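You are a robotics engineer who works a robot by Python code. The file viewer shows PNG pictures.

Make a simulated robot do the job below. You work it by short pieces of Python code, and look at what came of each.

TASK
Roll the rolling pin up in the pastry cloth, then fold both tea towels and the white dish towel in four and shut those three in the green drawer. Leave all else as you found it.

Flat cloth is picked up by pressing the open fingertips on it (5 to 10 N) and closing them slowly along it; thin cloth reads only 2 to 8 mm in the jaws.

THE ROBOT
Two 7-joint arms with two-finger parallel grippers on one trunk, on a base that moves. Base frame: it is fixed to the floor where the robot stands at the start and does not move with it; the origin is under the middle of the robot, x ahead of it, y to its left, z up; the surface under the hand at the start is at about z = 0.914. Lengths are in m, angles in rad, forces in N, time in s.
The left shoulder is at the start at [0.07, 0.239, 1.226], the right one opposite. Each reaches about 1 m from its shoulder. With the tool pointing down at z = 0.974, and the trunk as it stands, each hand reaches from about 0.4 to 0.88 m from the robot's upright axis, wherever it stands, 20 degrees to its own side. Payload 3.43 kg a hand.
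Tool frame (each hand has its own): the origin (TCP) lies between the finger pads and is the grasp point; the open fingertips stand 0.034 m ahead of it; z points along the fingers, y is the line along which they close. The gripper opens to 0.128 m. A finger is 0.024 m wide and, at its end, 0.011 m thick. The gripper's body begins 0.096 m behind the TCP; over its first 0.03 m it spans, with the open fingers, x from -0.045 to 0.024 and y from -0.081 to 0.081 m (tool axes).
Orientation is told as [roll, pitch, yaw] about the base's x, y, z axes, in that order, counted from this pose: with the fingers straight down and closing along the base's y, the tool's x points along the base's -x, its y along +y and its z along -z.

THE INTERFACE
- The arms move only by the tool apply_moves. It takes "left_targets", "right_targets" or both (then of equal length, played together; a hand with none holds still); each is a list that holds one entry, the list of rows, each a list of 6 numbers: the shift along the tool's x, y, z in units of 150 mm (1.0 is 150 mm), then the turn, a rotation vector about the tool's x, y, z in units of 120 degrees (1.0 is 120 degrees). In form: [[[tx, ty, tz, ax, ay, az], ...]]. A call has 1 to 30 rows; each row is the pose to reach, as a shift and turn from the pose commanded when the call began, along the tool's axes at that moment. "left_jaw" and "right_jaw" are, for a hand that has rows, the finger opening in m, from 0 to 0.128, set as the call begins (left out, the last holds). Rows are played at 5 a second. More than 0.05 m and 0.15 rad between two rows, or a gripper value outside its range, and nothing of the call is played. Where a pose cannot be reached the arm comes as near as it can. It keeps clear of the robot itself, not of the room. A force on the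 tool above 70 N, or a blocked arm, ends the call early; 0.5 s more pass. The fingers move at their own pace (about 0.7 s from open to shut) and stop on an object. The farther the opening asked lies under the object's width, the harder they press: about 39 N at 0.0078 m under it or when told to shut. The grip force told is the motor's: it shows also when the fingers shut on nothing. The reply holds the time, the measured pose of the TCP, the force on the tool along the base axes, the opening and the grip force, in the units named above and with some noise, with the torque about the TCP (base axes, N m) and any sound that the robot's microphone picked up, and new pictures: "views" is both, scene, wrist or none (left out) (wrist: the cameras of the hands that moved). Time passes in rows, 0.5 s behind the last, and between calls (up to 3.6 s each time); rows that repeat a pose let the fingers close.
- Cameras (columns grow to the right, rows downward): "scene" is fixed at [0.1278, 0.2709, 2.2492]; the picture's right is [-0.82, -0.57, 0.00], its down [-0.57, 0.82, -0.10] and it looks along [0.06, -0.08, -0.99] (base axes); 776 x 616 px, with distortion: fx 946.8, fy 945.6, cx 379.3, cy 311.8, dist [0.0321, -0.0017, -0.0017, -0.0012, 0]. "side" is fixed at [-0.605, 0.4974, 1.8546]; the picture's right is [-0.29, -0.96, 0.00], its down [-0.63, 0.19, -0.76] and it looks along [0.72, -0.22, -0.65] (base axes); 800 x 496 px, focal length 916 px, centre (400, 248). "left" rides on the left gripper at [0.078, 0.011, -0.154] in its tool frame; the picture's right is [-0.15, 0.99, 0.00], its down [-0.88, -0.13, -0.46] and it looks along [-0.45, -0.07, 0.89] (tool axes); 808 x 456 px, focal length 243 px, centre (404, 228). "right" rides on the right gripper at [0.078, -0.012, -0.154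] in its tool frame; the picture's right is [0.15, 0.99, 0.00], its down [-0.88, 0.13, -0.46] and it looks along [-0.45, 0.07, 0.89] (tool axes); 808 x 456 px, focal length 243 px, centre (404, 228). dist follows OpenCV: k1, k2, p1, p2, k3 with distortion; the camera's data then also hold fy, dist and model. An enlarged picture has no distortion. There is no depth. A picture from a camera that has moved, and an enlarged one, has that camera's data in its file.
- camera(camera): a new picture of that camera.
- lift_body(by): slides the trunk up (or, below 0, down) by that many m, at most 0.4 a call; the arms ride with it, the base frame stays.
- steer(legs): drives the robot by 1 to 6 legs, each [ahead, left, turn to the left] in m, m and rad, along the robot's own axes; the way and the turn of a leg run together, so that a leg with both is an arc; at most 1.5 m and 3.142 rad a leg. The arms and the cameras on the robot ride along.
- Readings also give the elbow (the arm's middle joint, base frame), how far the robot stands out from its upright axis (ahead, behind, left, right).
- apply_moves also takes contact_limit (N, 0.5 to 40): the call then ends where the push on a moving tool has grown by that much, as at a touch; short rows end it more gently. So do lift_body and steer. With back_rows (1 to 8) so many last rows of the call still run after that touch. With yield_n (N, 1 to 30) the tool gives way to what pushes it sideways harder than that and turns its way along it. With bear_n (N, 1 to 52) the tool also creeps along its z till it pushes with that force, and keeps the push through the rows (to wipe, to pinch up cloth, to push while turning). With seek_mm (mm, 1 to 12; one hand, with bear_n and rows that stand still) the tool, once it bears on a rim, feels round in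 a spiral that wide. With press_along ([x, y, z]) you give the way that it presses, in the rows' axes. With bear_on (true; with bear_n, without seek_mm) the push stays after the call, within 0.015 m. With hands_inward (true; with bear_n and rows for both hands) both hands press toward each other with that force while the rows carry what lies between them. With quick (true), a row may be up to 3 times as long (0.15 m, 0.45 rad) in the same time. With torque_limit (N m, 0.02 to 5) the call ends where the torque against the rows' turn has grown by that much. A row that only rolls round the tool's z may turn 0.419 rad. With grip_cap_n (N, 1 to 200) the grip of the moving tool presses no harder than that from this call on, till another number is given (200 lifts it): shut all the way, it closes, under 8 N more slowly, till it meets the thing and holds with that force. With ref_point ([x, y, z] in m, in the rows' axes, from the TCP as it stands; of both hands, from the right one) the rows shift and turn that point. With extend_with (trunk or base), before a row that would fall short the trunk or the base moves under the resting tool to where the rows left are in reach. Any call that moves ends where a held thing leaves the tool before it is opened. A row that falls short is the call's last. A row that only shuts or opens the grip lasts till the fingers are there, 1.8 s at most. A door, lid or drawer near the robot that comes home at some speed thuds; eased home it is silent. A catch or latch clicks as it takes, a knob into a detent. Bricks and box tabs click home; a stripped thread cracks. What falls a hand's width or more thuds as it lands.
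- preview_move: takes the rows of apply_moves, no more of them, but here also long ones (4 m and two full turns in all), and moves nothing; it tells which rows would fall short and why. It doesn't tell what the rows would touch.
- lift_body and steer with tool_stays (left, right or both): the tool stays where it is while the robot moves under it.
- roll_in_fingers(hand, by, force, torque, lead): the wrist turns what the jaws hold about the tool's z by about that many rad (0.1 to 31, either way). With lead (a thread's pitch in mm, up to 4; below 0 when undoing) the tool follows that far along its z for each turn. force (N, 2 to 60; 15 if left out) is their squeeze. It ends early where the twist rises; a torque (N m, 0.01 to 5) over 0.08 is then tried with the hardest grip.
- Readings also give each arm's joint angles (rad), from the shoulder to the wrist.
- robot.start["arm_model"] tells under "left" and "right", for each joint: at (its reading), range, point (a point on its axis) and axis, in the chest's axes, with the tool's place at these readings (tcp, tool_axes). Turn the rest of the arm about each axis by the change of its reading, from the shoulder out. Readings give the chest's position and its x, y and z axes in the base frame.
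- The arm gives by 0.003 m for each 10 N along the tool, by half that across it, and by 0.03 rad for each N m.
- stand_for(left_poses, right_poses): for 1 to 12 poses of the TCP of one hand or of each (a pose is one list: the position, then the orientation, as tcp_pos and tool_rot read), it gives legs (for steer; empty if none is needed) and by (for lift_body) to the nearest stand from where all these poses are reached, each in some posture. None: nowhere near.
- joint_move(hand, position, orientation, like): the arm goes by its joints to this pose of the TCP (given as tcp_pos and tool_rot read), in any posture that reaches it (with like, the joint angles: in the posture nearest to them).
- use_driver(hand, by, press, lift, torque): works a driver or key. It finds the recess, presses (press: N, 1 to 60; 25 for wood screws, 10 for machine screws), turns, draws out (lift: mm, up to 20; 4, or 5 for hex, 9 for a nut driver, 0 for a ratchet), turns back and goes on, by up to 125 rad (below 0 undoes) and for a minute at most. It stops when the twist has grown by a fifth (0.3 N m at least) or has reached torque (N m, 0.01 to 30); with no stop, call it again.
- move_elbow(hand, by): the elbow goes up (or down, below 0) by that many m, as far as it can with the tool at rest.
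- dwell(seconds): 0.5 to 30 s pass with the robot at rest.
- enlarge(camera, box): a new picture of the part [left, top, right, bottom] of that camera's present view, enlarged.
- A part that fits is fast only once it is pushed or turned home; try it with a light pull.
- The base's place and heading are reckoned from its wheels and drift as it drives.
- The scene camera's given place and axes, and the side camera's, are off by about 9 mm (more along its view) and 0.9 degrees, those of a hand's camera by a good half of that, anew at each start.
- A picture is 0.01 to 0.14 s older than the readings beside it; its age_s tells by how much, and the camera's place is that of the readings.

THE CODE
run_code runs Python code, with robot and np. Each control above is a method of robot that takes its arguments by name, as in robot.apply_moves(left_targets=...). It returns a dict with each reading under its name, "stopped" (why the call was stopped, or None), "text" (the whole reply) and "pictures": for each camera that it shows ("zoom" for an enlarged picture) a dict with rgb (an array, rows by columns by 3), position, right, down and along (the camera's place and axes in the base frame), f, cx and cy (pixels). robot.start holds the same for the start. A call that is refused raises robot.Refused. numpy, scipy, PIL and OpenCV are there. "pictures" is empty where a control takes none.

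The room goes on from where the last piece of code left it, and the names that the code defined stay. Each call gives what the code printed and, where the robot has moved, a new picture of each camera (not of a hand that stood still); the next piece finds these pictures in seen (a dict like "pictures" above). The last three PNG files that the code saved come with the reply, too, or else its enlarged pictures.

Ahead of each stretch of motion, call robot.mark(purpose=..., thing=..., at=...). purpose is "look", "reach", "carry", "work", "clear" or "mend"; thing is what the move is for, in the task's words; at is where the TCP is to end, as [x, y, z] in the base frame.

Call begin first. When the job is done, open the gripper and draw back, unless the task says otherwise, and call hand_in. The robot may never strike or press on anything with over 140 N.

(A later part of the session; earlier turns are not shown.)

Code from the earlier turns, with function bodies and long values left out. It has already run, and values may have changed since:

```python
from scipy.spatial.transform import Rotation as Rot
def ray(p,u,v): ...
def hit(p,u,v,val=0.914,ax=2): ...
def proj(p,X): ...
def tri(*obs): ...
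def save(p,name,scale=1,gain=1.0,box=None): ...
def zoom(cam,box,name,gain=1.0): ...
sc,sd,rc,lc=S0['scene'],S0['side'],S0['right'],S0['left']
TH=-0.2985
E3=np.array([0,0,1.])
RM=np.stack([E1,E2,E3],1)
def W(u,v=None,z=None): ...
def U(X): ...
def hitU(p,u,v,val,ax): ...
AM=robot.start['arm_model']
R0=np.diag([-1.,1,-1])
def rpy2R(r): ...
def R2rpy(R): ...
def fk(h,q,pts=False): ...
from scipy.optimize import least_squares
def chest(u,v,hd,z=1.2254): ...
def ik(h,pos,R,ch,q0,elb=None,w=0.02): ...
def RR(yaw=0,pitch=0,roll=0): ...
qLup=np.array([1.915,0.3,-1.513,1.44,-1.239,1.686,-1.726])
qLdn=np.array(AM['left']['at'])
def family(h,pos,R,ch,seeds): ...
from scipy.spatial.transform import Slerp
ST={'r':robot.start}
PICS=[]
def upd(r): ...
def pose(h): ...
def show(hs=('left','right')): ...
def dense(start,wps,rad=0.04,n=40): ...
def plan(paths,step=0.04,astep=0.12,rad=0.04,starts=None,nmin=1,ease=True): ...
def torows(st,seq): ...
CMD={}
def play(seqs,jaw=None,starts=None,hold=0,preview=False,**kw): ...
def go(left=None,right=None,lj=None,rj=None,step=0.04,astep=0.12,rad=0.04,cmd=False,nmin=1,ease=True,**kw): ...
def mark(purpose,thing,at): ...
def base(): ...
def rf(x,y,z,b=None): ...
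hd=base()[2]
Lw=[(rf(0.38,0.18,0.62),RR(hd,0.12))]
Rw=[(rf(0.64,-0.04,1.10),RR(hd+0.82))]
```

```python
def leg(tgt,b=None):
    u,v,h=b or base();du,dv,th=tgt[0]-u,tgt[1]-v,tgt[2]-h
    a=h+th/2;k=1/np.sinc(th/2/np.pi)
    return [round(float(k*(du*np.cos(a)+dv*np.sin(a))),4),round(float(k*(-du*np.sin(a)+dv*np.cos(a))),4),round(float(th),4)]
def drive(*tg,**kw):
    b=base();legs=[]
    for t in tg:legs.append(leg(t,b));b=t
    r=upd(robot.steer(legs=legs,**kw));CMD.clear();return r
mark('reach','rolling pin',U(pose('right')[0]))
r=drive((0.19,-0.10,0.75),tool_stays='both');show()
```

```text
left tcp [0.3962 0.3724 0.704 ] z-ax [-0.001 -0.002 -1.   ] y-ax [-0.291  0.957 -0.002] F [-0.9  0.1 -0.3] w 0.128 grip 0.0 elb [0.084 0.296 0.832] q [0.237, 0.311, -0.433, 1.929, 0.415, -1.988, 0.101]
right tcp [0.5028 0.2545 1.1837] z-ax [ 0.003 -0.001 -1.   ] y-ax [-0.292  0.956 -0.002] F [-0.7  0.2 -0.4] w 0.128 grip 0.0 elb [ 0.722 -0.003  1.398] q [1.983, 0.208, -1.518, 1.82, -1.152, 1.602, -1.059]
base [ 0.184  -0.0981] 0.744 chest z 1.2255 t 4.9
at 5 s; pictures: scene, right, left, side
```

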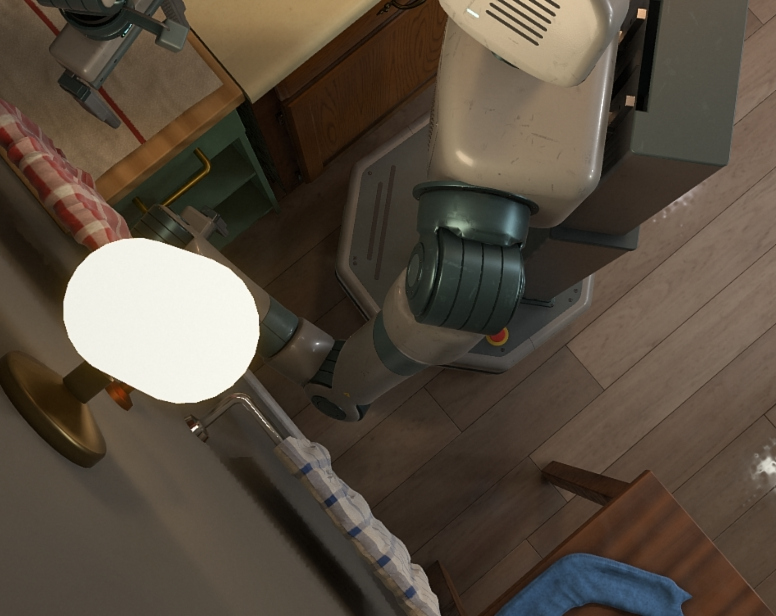

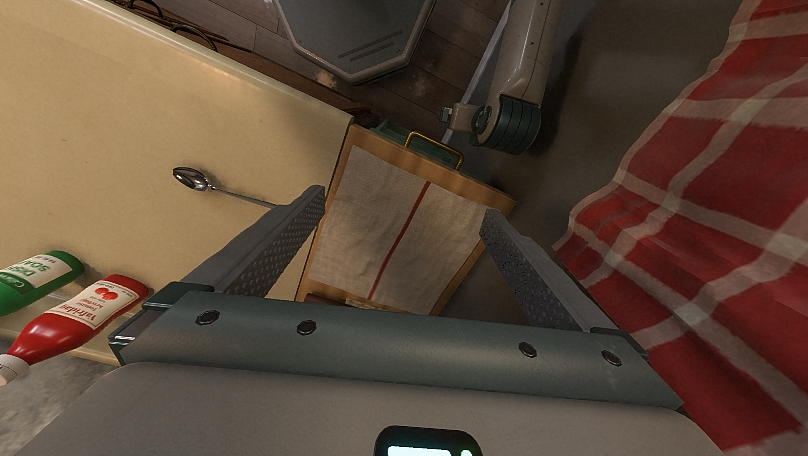

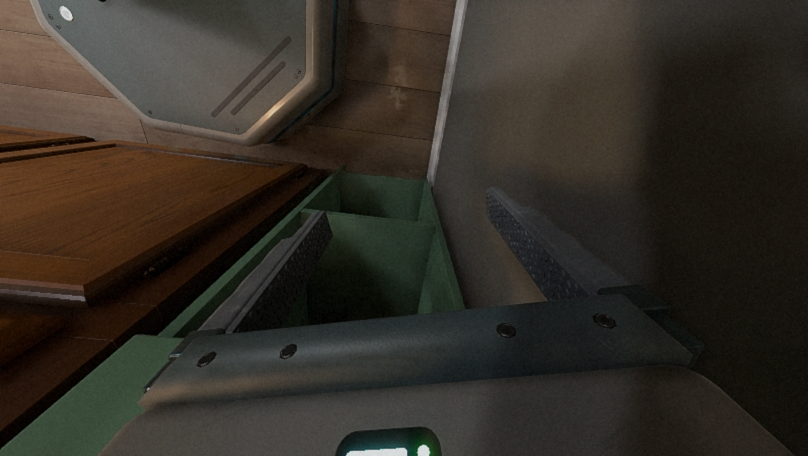

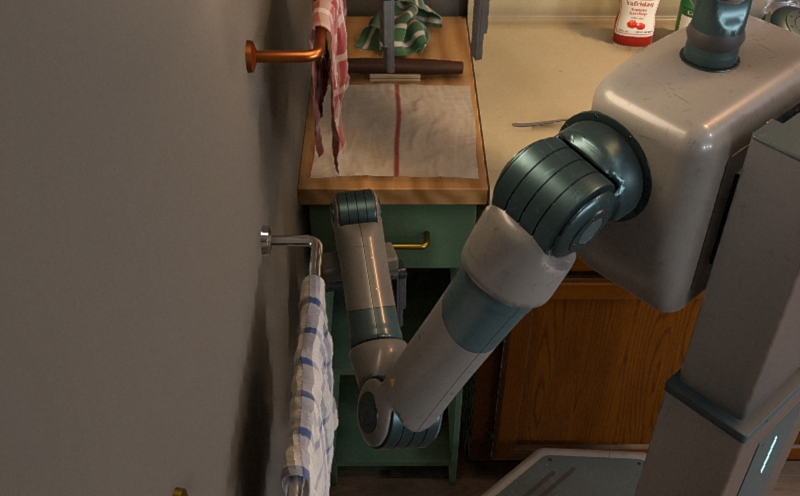

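```python
mark('reach','rolling pin',(0.78,0.30,1.07))
r=go(right=[((0.62,0.27,1.11),RR(1.0,0.05)),((0.78,0.30,1.07),RR(np.pi/2,0.1))],rj=0.09,rad=0.08);show(['right'])
p1=robot.camera(camera='right')['pictures']['right'];PICS.append(('right',p1,pose('right')))
save(p1,'a.png',1.6,1.4)
```

```text
right tcp [0.7802 0.2991 1.0703] z-ax [ 0.101  0.002 -0.995] y-ax [-0.995  0.006 -0.101] F [-0.4  0.1 -0.3] w 0.09 grip 0.1 elb [ 0.781 -0.041  1.285] q [1.717, 0.372, -1.595, 1.37, -1.546, 1.639, -2.964]
base [ 0.184 -0.098] 0.744 chest z 1.2255 t 8.4
  > right joints allow a turn about the tool's z of: [5.934, 0.0]
at 8 s; pictures: scene, right, side, a.png
```

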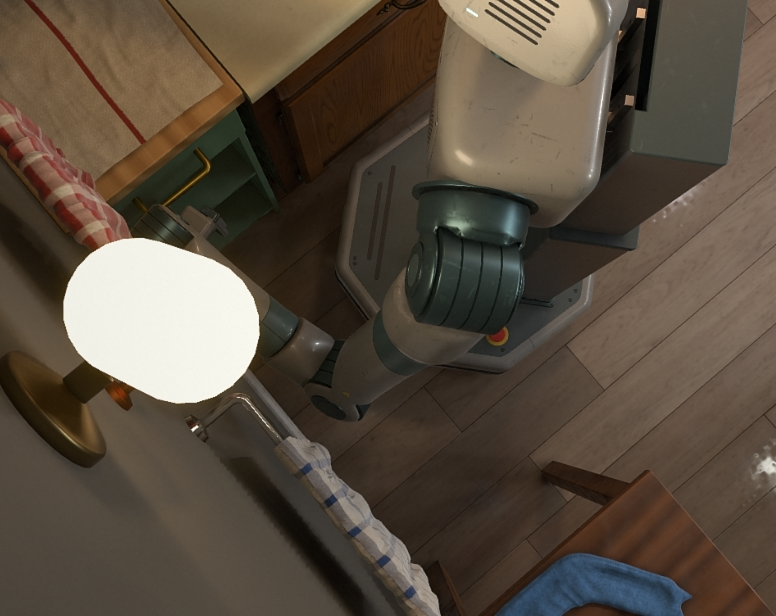

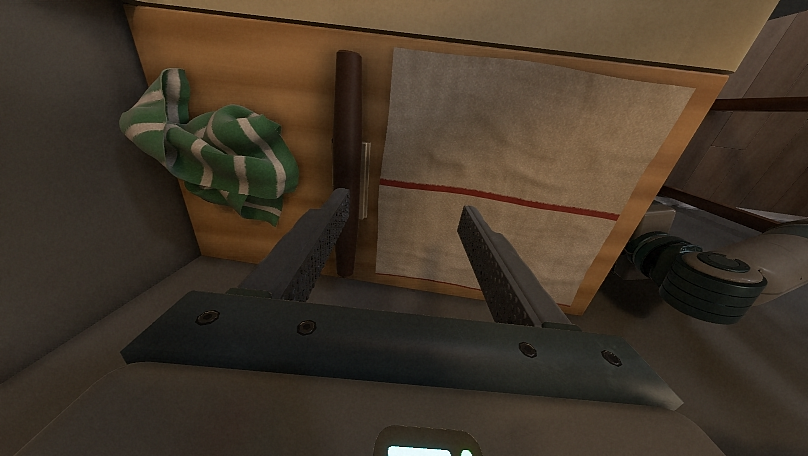

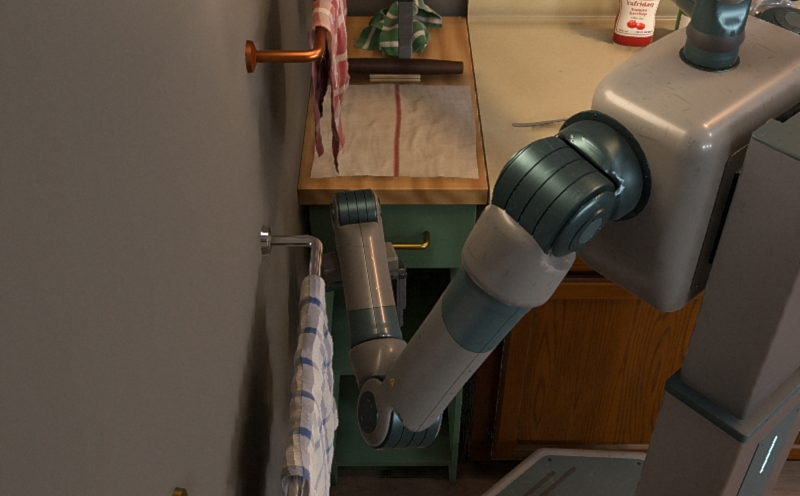

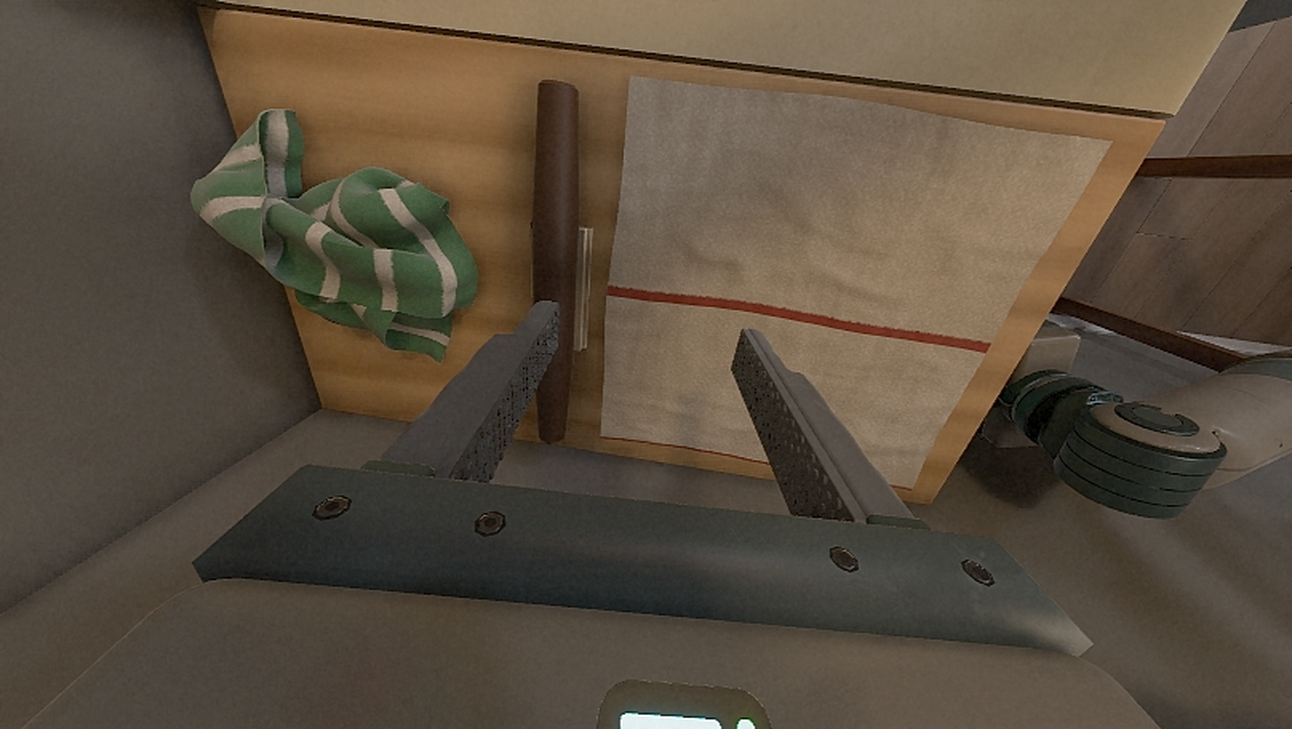

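```python
z1=zoom('right',[270,30,470,300],'a.png',1.5)
z2=zoom('right',[100,50,320,240],'b.png',1.5)
z3=zoom('side',[330,0,480,100],'c.png',1.5)
def hu(p,u,v,z=0.914): return U(hit(p,u,v,z))
for n,(u,v) in dict(fr=(394,48),nr=(695,88),fl=(376,273),nl=(570,305),redn=(618,218),redf=(380,182),cnr=(729,74),cfr=(130,6),cfl=(201,256),cnl=(583,315)).items():print(n,hu(p1,u,v))
print('pin',hu(p1,349,52,0.935),hu(p1,345,275,0.935))
print(go(right=[((0.88,0.31,1.0),RR(np.pi/2,0.15)),((0.885,0.31,0.955),RR(np.pi/2,0.15))],preview=True))
```

```text
fr [0.8255 0.1713 0.914 ]
nr [0.5171 0.1658 0.914 ]
fl [0.8178 0.4677 0.914 ]
nl [0.5093 0.462  0.914 ]
redn [0.5157 0.3117 0.914 ]
redf [0.8261 0.3176 0.914 ]
cnr [0.4945 0.1506 0.914 ]
cfr [1.1161 0.1704 0.914 ]
cfl [1.1174 0.498  0.914 ]
cnl [0.4819 0.477  0.914 ]
pin [0.8669 0.1835 0.935 ] [0.862  0.4653 0.935 ]
right hand would fall short: row 2, 3, 4, 5, 6 (row 2: joint 7 at its end (1 is at the shoulder); short by 0.033 m and 0.017 rad; another posture of the arm reaches the last pose; with extend_with the robot looks for a place from which the rows are in reach)
at 8 s; pictures: scene, side, a.png, b.png, c.png
```

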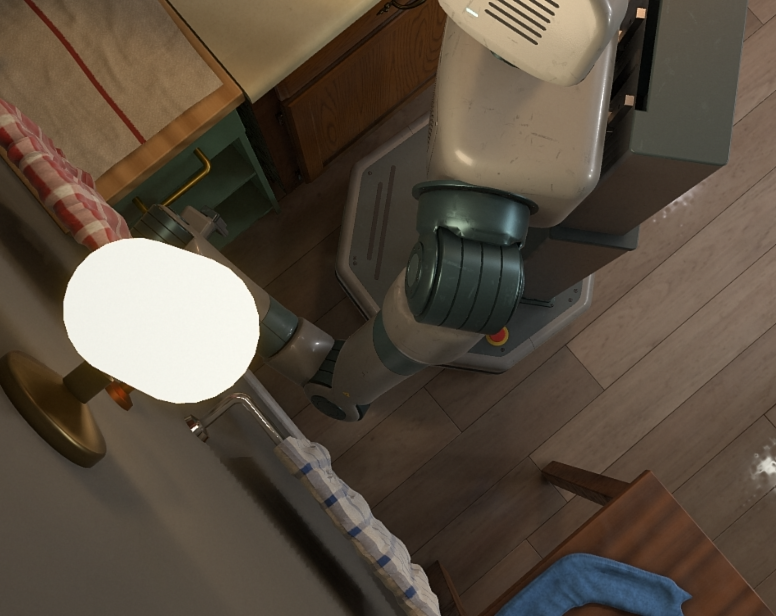

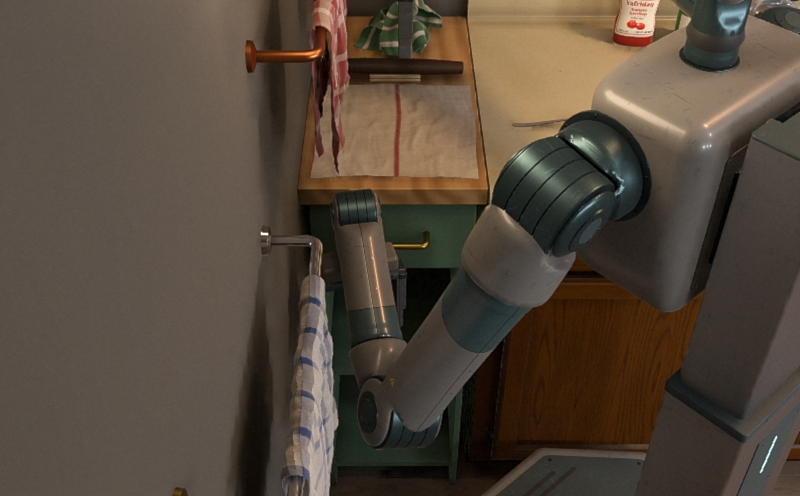

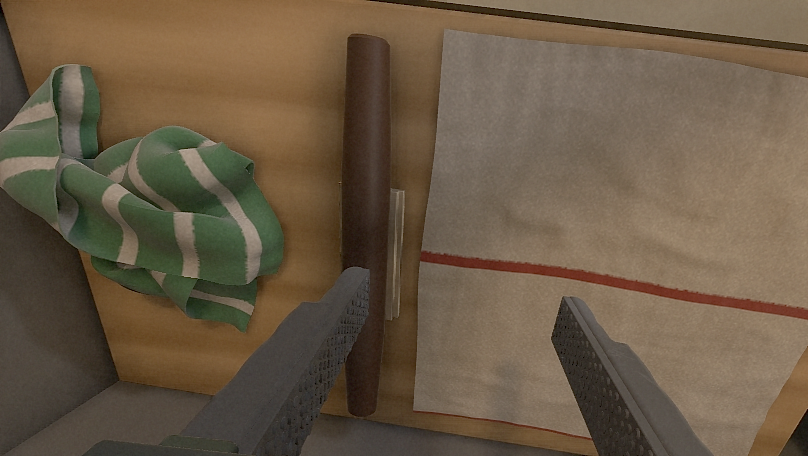

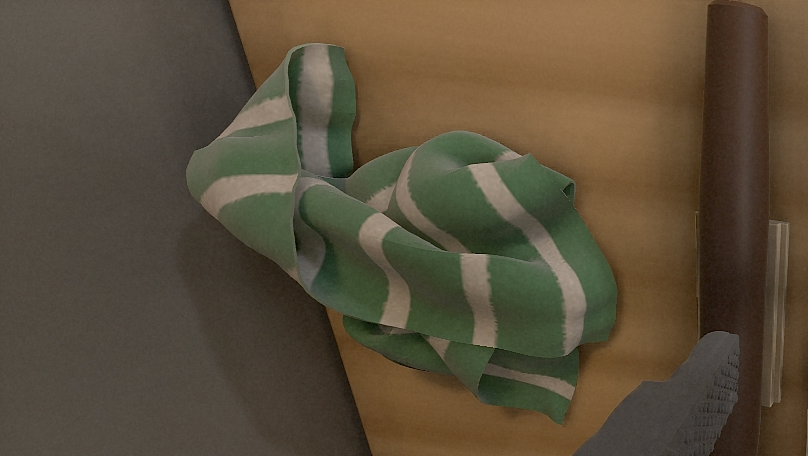

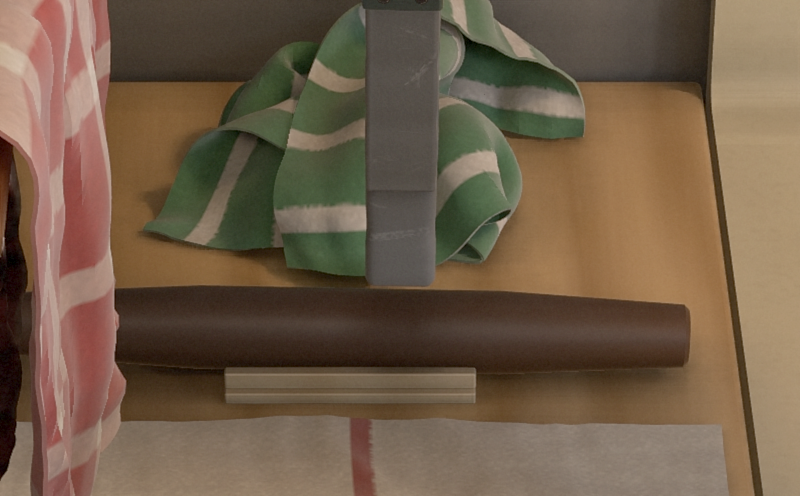

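```python
def chnow():
    r=ST['r'];return np.array(r['chest position']),np.array(r['chest axes']).T
def qn(h): return np.array(ST['r'][h+'_joint angles'])
c,Rc=chnow();t,Rt=fk('right',qn('right'));print(U(Rc@t+c),U(pose('right')[0]))
for R,n in [(RR(np.pi/2,0.0),'0'),(RR(np.pi/2,0.3),'p.3'),(RR(np.pi/2,0,0.3),'r.3'),(RR(np.pi/2,0,-0.2),'r-.2'),(RR(-np.pi/2,0,0),'-90')]:
    print(n)
    f=family('right',W(0.866,0.32,0.955),R,chnow(),[qn('right'),qn('right')*[1,1,1,1,1,1,0]])
    for x in (f if not isinstance(f,str) else [f]):print('   ',x)
# pin geometry
a=tri((z1,368,37),(z3,688,335));print('right end',U(a[0]),a[1])
print('rest near-right top',U(tri((z1,404,191),(z3,475,372))[0]),'near-left',U(tri((z1,397,319),(z3,226,372))[0]))
print('cloth fr',U(tri((z1,444,30),(z3,721,427))[0]),'red far',U(tri((z1,421,257),(z3,361,419))[0]))
for z in (0.93,0.935,0.94):print(z,hu(z1,343,170,z),hu(z1,391,170,z),hu(z1,348,40,z),hu(z1,389,42,z),hu(z1,362,414,z))
z4=zoom('right',[140,95,210,165],'a.png',1.8)
```

```text
[0.7784 0.2952 1.0727] [0.7802 0.2991 1.0703]
0
p.3
r.3
r-.2
-90
    (0, [0.69, 0.06, 1.08], [1.15, -0.01, -0.28, 0.88, -2.86, 2.0, -0.57])
    (30, [0.71, 0.04, 1.09], [1.19, 0.09, -0.54, 0.88, -2.57, 1.95, -0.44])
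    (60, [0.75, 0.01, 1.14], [1.33, 0.22, -1.05, 0.88, -2.06, 1.77, -0.27])
    (90, [0.76, -0.0, 1.21], [1.52, 0.27, -1.58, 0.88, -1.59, 1.53, -0.21])
    (120, [0.75, 0.01, 1.27], [1.72, 0.22, -2.11, 0.88, -1.13, 1.29, -0.26])
    (150, [0.72, 0.04, 1.32], [1.85, 0.1, -2.57, 0.88, -0.65, 1.11, -0.41])
right end [0.864  0.1794 0.9458] [0.0054, 0.0054]
rest near-right top [0.8355 0.2619 0.9473] near-left [0.8335 0.3568 0.9483]
cloth fr [0.8238 0.1678 0.9279] red far [0.8215 0.3069 0.9355]
0.93 [0.8834 0.2608 0.93  ] [0.8499 0.2557 0.93  ] [0.8811 0.1859 0.93  ] [0.8558 0.1837 0.93  ] [0.8633 0.4697 0.93  ]
0.935 [0.8816 0.2601 0.935 ] [0.8486 0.2551 0.935 ] [0.8793 0.1865 0.935 ] [0.8545 0.1843 0.935 ] [0.8618 0.4655 0.935 ]
0.94 [0.8798 0.2594 0.94  ] [0.8474 0.2545 0.94  ] [0.8776 0.1871 0.94  ] [0.8531 0.185  0.94  ] [0.8603 0.4612 0.94  ]
at 8 s; pictures: a.png
```

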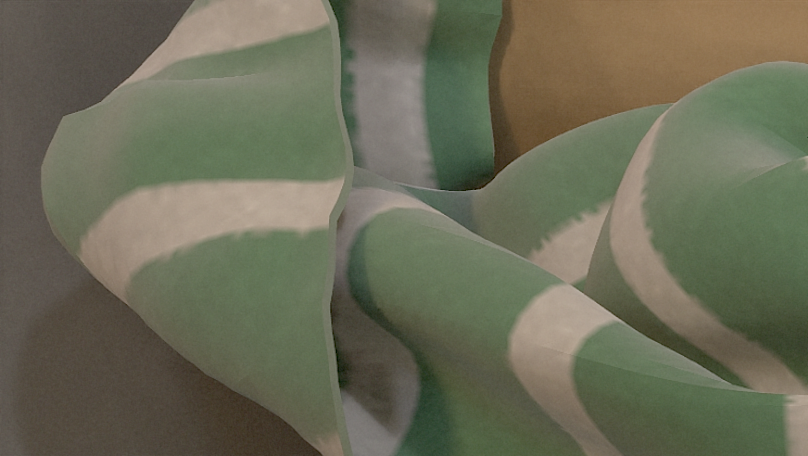

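```python
YP=-np.pi/2+0.02
wp=[((0.825,0.305,1.045),RR(0,0.05)),((0.866,0.322,1.015),RR(YP,0))]
print(go(right=wp,preview=True))
mark('reach','rolling pin',wp[-1][0])
r=go(right=wp,rj=0.06,astep=0.145,ease=False);show(['right'])
def cam(h):
    p=robot.camera(camera=h)['pictures'][h]
    if h in('left','right'):PICS.append((h,p,pose(h)))
    return p
p2=cam('right');save(p2,'a.png',1.6,1.4)
```

```text
every row is in reach
right tcp [0.8655 0.3223 1.0155] z-ax [ 0.002  0.    -1.   ] y-ax [1.    0.022 0.002] F [-0.6 -0.4  0.1] w 0.06 grip 0.1 elb [ 0.765 -0.005  1.251] q [1.637, 0.283, -1.635, 0.913, -1.496, 1.569, -0.215]
base [ 0.184 -0.098] 0.744 chest z 1.225 t 13.3
  > right joints allow a turn about the tool's z of: [3.142, -2.618]
at 13 s; pictures: scene, right, side, a.png
```

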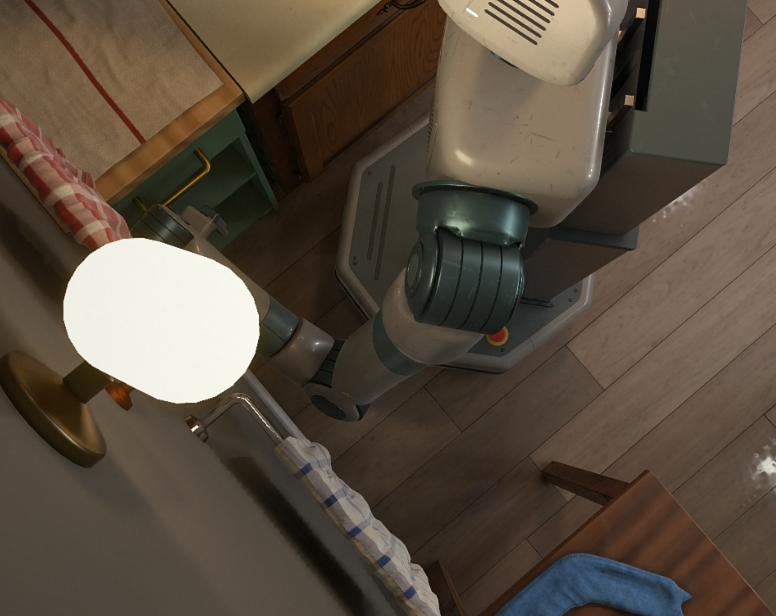

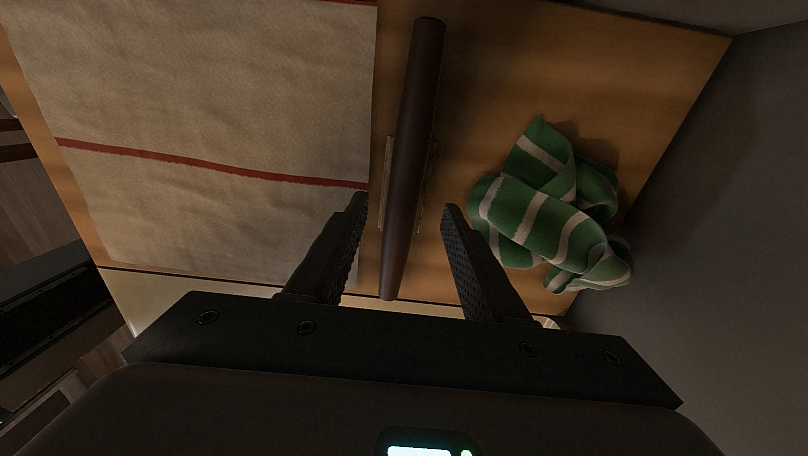

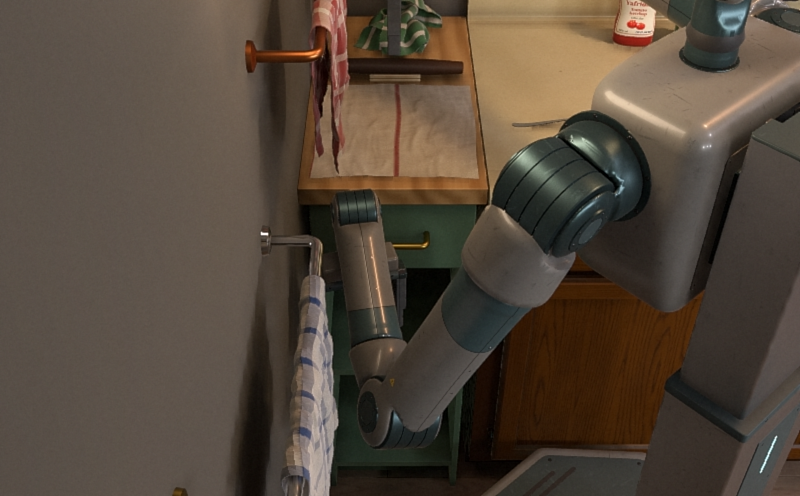

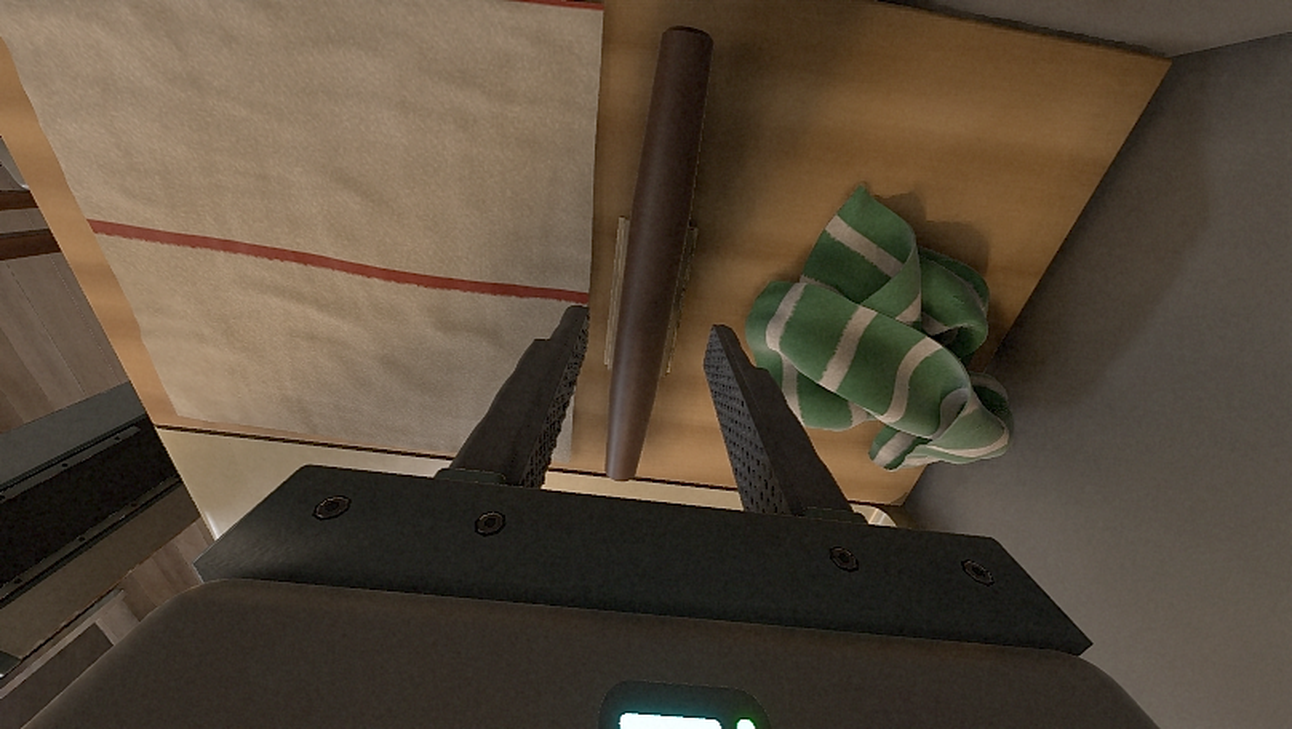

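```python
z5=zoom('right',[340,120,480,240],'a.png',2.0)
z6=zoom('right',[360,0,480,70],'b.png',2.0)
z7=zoom('right',[330,255,450,320],'c.png',2.0)
C=[((380,182),(367,186)),((618,218),(56,141)),((376,273),(377,6)),((695,88),(111,260)),((394,48),(357,286)),((201,256),(732,37)),((729,74),(97,266)),((278,225),(540,114))]
for a,b in C:
    X,e=tri((p1,*a),(p2,*b));print(U(X),e)
tp,Rt=pose('right')
for sx in(1,-1):
  for sy in(1,-1):print(sx,sy,proj(z5,tp+Rt@[sx*0.012,sy*0.03,0.034]),proj(z5,tp+Rt@[sx*0.012,sy*0.041,0.034]))
print(Rt.T@(p2['position']-tp),Rt.T@p2['right'],Rt.T@p2['along'])
```

```text
[0.8262 0.3158 0.9186] [0.0009, 0.0009]
[0.5205 0.3098 0.9185] [0.0009, 0.0009]
[0.8186 0.4646 0.9168] [0.0013, 0.0013]
[0.5204 0.1661 0.9173] [0.0005, 0.0005]
[0.8264 0.1706 0.9109] [0.0005, 0.0005]
[1.1121 0.4936 0.9191] [0.0002, 0.0002]
[0.4956 0.1506 0.9144] [0.0005, 0.0005]
[0.9806 0.4133 0.9103] [0.0032, 0.0032]
1 1 [525.4112 303.8019] [574.9783 310.8203]
1 -1 [248.5553 264.6009] [196.5755 257.2409]
-1 1 [502.5945 401.9722] [549.7081 408.2937]
-1 -1 [239.7646 366.7067] [190.479  360.0937]
[ 0.0768 -0.0111 -0.1543] [0.1466 0.9892 0.0005] [-0.4494  0.0661  0.8909]
at 13 s; pictures: a.png, b.png, c.png
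```

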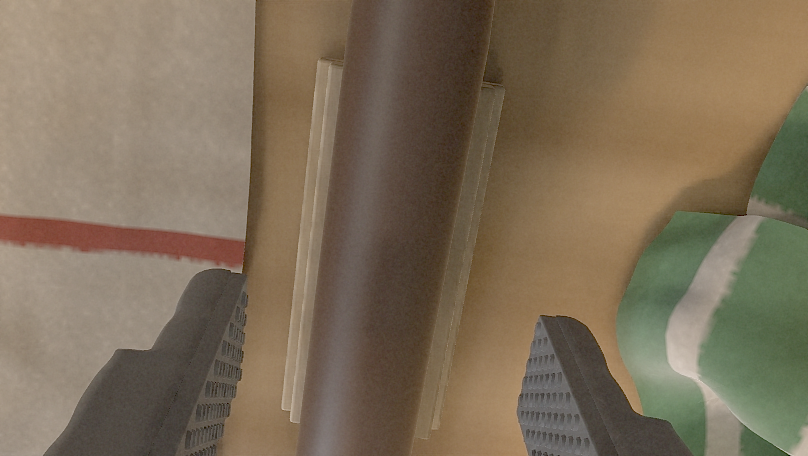

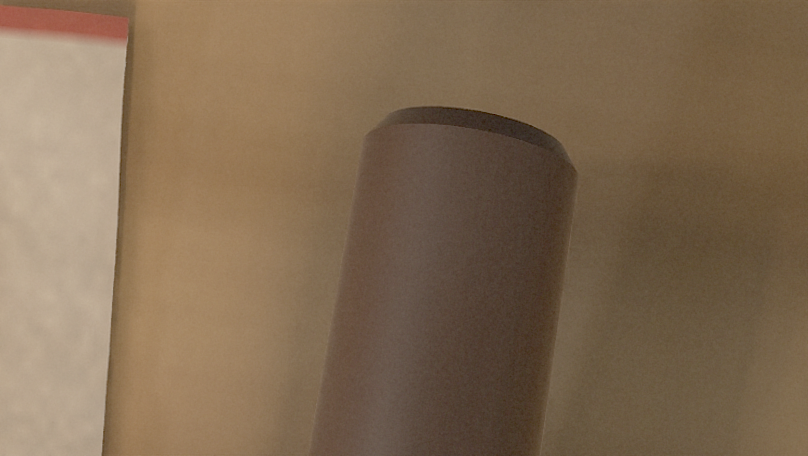

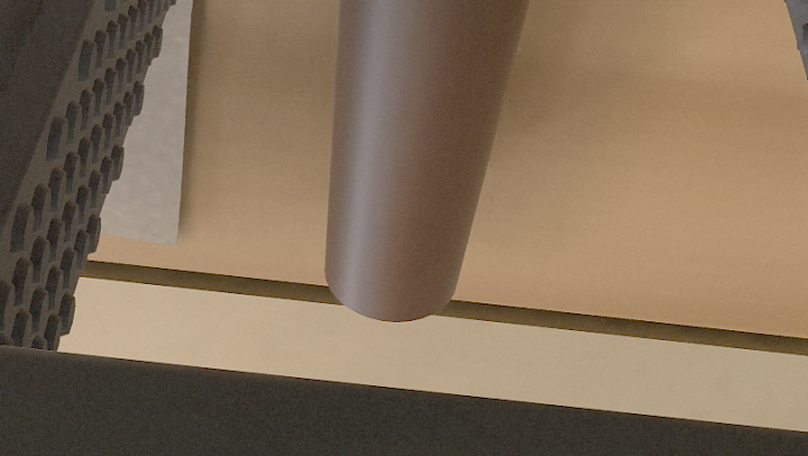

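```python
for n,o in dict(L=((z6,471,153),(z1,362,409)),R=((z7,392,276),(z1,368,40)),restNL=((z5,329,59),(z1,394,319)),restNR=((z5,291,420),(z1,399,191))).items():
    X,e=tri(*o);print(n,U(X),e)
print(hu(z5,331,230,0.936),hu(z5,450,245,0.936))
print(hu(z5,318,59,0.918),hu(z5,503,86,0.918),hu(z5,282,410,0.918),hu(z5,438,429,0.918))
```

```text
L [0.8618 0.4555 0.9396] [0.0013, 0.0013]
R [0.8683 0.1846 0.9347] [0.001, 0.001]
restNL [0.8431 0.3708 0.9225] [0.0013, 0.0013]
restNR [0.8462 0.2688 0.9251] [0.0017, 0.0017]
[0.8512 0.3308 0.936 ] [0.8824 0.332  0.936 ]
[0.8414 0.3693 0.918 ] [0.8897 0.3709 0.918 ] [0.8445 0.2673 0.918 ] [0.8929 0.2688 0.918 ]
at 13 s; pictures: none, as the robot has not moved
```

```python
def grip(h,w,n=1,**kw):
    st=CMD.get(h) or pose(h)
    return play({h:[st]*n},{h:w},{h:st},**kw)
mark('reach','rolling pin',(0.866,0.320,0.9625))
r=go(right=[((0.866,0.320,0.9625),RR(YP))],step=0.02);show(['right'])
r=grip('right',0.0,grip_cap_n=30);show(['right'])
```

```text
right tcp [0.8658 0.3201 0.9628] z-ax [ 0.    -0.002 -1.   ] y-ax [1.    0.022 0.   ] F [-0.5  0.2 -0.5] w 0.06 grip 0.0 elb [ 0.767 -0.007  1.223] q [1.571, 0.286, -1.651, 0.92, -1.524, 1.504, -0.213]
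base [ 0.184 -0.098] 0.744 chest z 1.225 t 14.6
  > right joints allow a turn about the tool's z of: [3.142, -2.618]
right tcp [0.866  0.3202 0.9625] z-ax [-0.005 -0.003 -1.   ] y-ax [ 1.     0.024 -0.005] F [-0.3 -0.3 -0.1] w 0.0312 grip 27.0 elb [ 0.765 -0.005  1.222] q [1.569, 0.283, -1.651, 0.909, -1.522, 1.508, -0.222]
base [ 0.1839 -0.0982] 0.744 chest z 1.225 t 16.2
  > right joints allow a turn about the tool's z of: [3.142, -2.618]
at 16 s; pictures: scene, right, side
```

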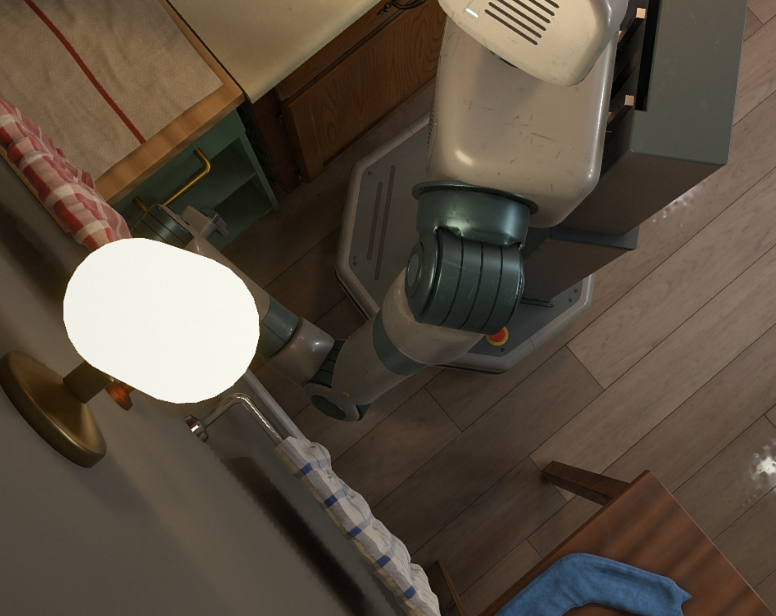

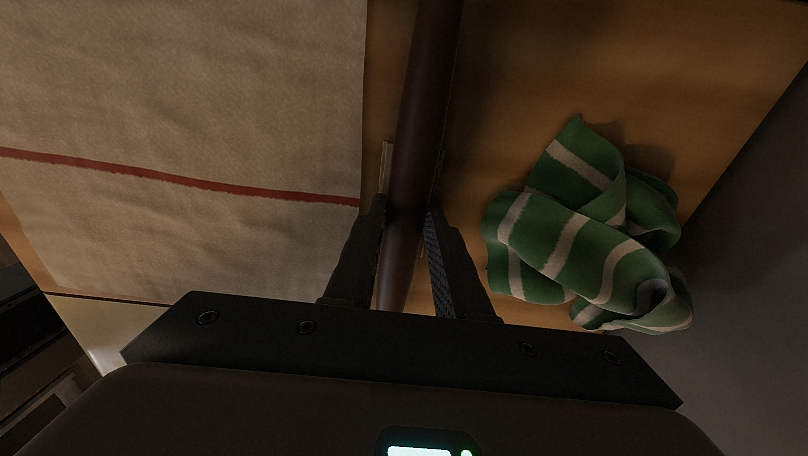

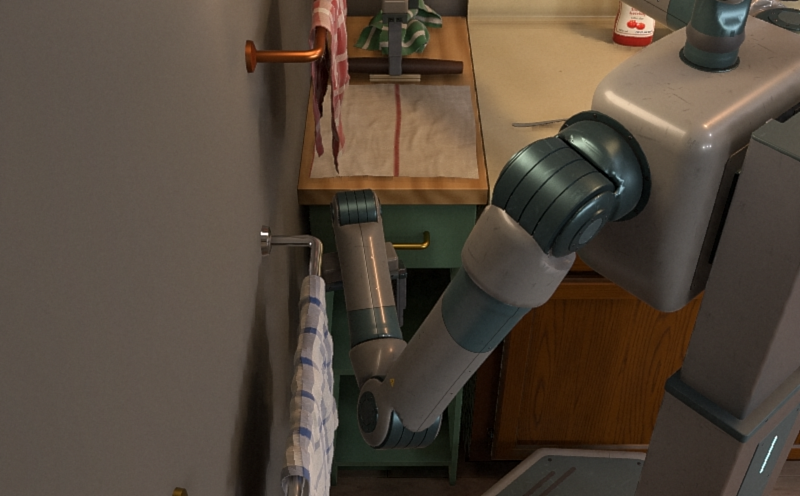

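```python
mark('carry','rolling pin',(0.625,0.3145,0.958))
r=go(right=[((0.866,0.320,1.0),RR(YP)),((0.66,0.3152,0.995),RR(YP)),((0.625,0.3145,0.968),RR(YP))],step=0.035,rad=0.03);show(['right'])
p3=cam('right');save(p3,'a.png',1.6,1.4)
```

```text
right tcp [0.6249 0.3151 0.9679] z-ax [ 0.  0. -1.] y-ax [1.    0.014 0.   ] F [ 0.   0.  -1.7] w 0.0312 grip 26.7 elb [0.759 0.004 1.238] q [1.607, 0.257, -1.674, 1.6, -1.541, 1.473, 0.504]
base [ 0.184 -0.098] 0.744 chest z 1.2248 t 18.5
  > right joints allow a turn about the tool's z of: [2.443, -3.491]
at 18 s; pictures: scene, right, side, a.png
```

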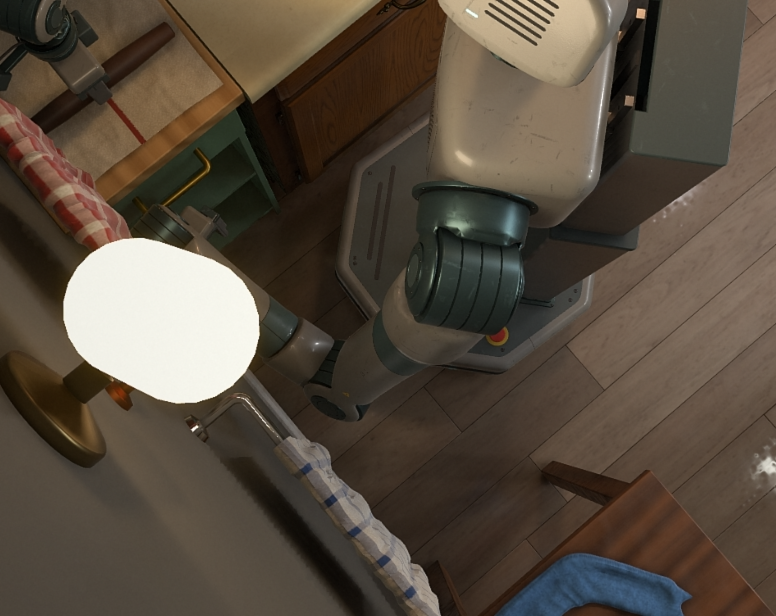

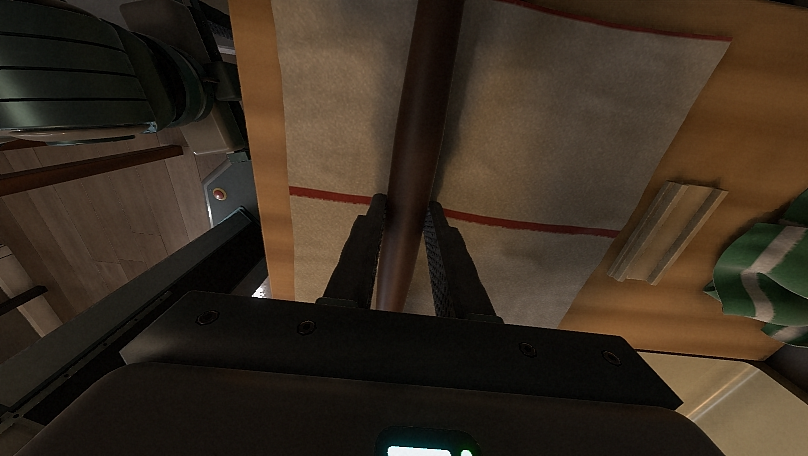

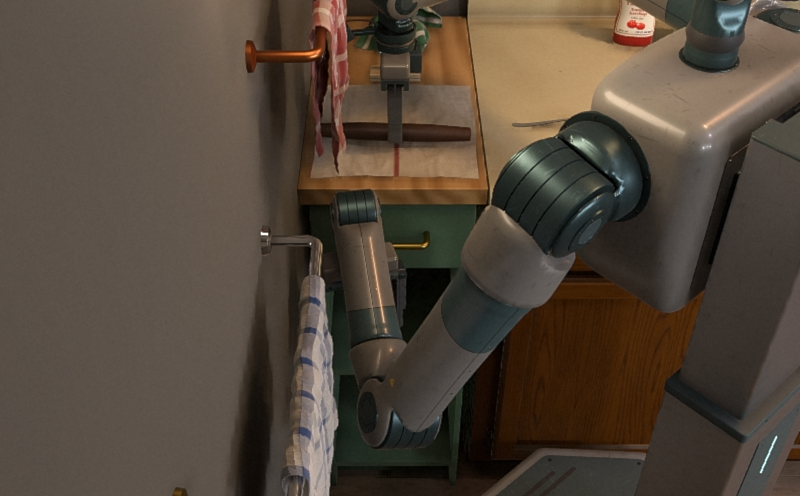

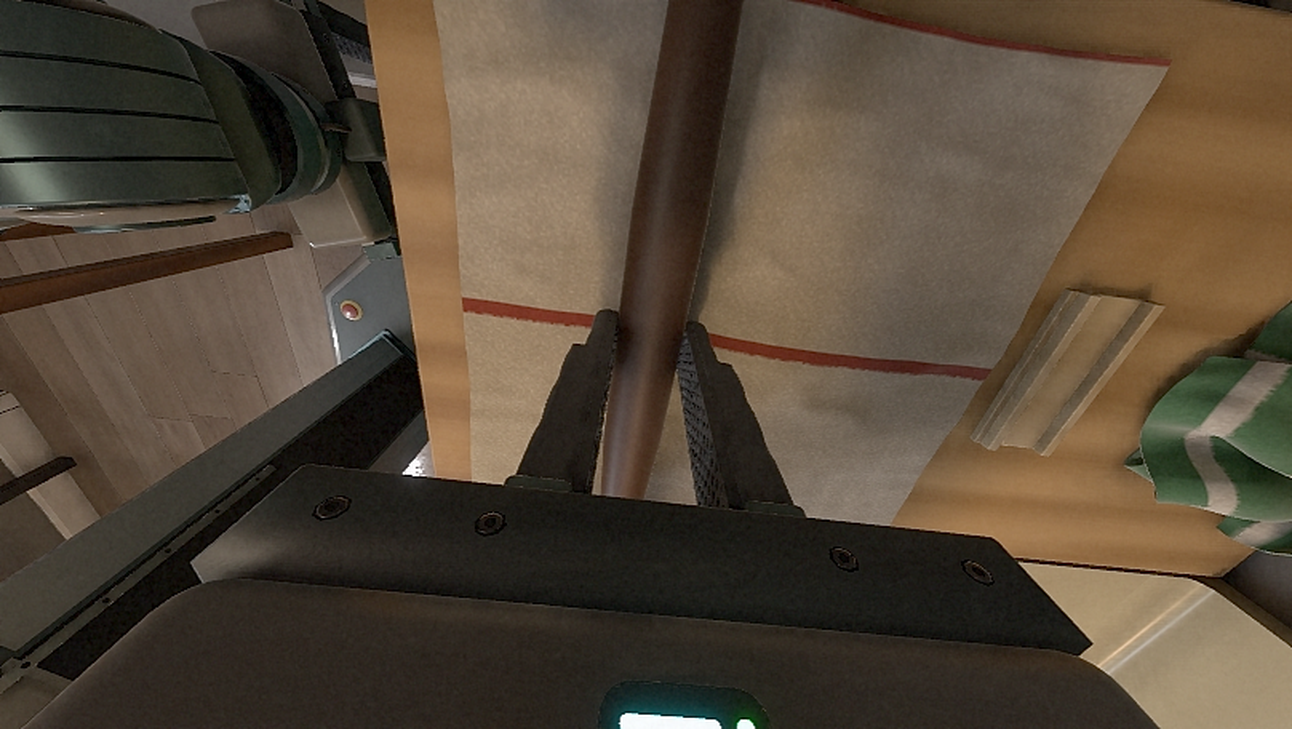

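```python
print(hu(p3,289,191,0.917),hu(p3,272,0,0.917),hu(p3,294,298,0.917),hu(p3,731,39,0.917),hu(p3,620,234,0.917))
r=go(right=[((0.625,0.3145,0.955),RR(YP+0.003))],step=0.003,ease=False,contact_limit=3);show(['right'])
```

```text
[0.5237 0.3082 0.917 ] [0.5195 0.4369 0.917 ] [0.5228 0.1823 0.917 ] [0.8258 0.4665 0.917 ] [0.8358 0.3154 0.917 ]
STOPPED stopped in row 5 (right hand): the force on the tool changed by as much as was asked; the commanded pose now lies on the row's line, as far along as the tool got
right tcp [0.6244 0.3147 0.9579] z-ax [-0.002 -0.002 -1.   ] y-ax [ 1.     0.024 -0.002] F [-0.4 -0.2  0.6] w 0.0312 grip 26.8 elb [0.759 0.004 1.231] q [1.593, 0.255, -1.681, 1.599, -1.553, 1.466, 0.496]
base [ 0.184 -0.098] 0.744 chest z 1.2248 t 20.2
  > right joints allow a turn about the tool's z of: [2.443, -3.491]
  > stopped in row 5 (right hand): the force on the tool changed by as much as was asked; the commanded pose now lies on the row's line, as far along as the tool got
at 20 s; pictures: scene, right, side
```

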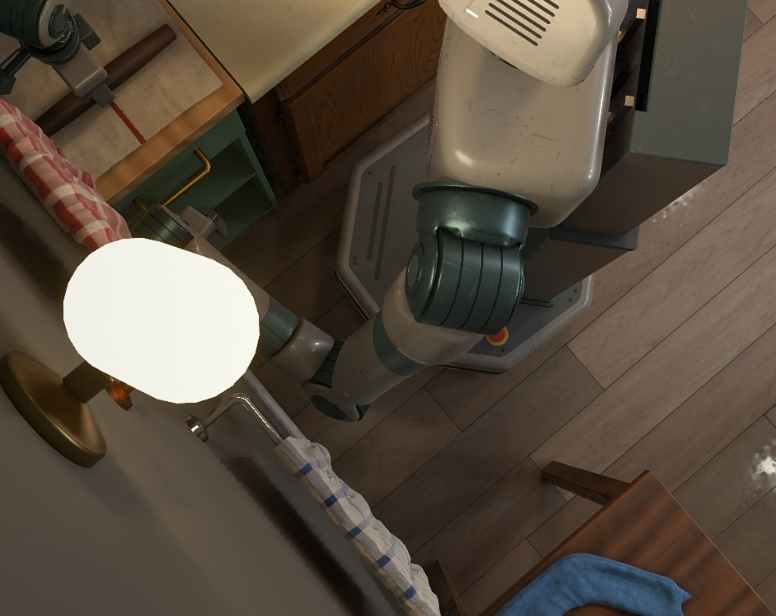

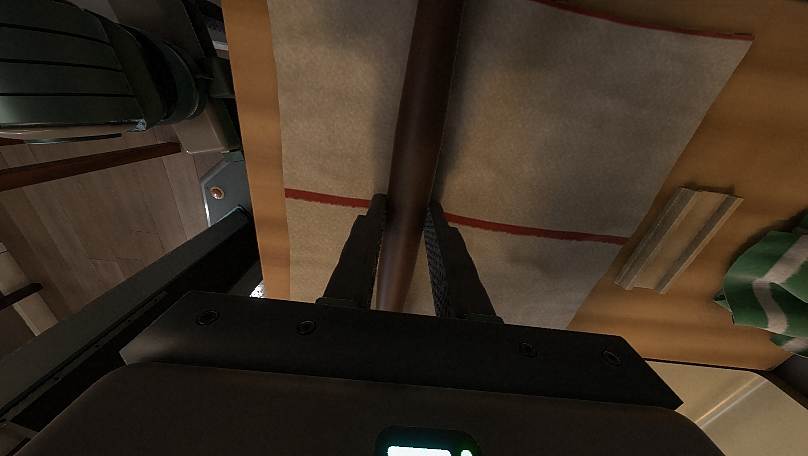

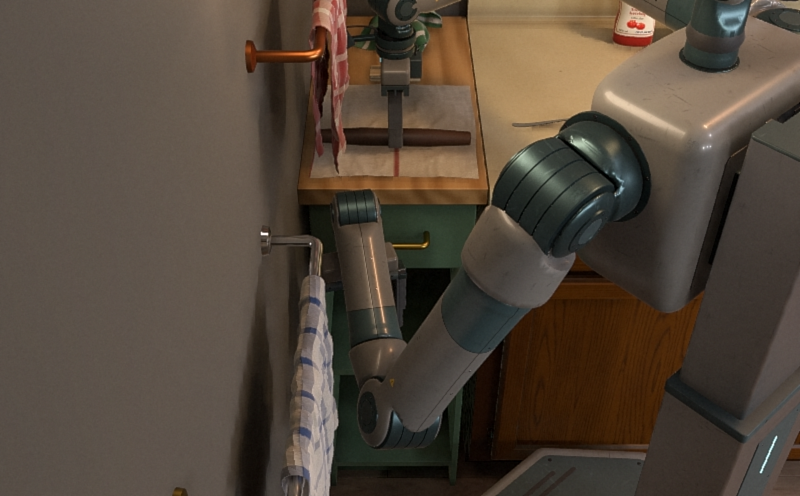

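```python
show()
p4=cam('right')
za=zoom('side',[290,0,490,200],'a.png',1.5)
zb=zoom('scene',[0,0,260,260],'b.png',1.6)
save(PICS[0][1],'c.png',1.5,1.5)
print([(k,U(ps[0])) for k,_,ps in PICS])
```

```text
STOPPED stopped in row 5 (right hand): the force on the tool changed by as much as was asked; the commanded pose now lies on the row's line, as far along as the tool got
left tcp [0.3965 0.3726 0.7037] z-ax [-0.001 -0.002 -1.   ] y-ax [-0.291  0.957 -0.002] F [-0.6 -0.6 -0.5] w 0.128 grip 0.0 elb [0.084 0.296 0.832] q [0.237, 0.311, -0.433, 1.93, 0.415, -1.99, 0.101]
right tcp [0.6244 0.3147 0.9579] z-ax [-0.002 -0.002 -1.   ] y-ax [ 1.     0.024 -0.002] F [-0.4 -0.2  0.6] w 0.0312 grip 26.8 elb [0.759 0.004 1.231] q [1.593, 0.255, -1.681, 1.599, -1.553, 1.466, 0.496]
base [ 0.184 -0.098] 0.744 chest z 1.2248 t 20.2
  > right joints allow a turn about the tool's z of: [2.443, -3.491]
  > stopped in row 5 (right hand): the force on the tool changed by as much as was asked; the commanded pose now lies on the row's line, as far along as the tool got
[('right', array([0.7802, 0.2991, 1.0703])), ('right', array([0.8655, 0.3223, 1.0155])), ('right', array([0.6249, 0.3151, 0.9679])), ('right', array([0.6244, 0.3147, 0.9579]))]
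at 20 s; pictures: a.png, b.png, c.png
```

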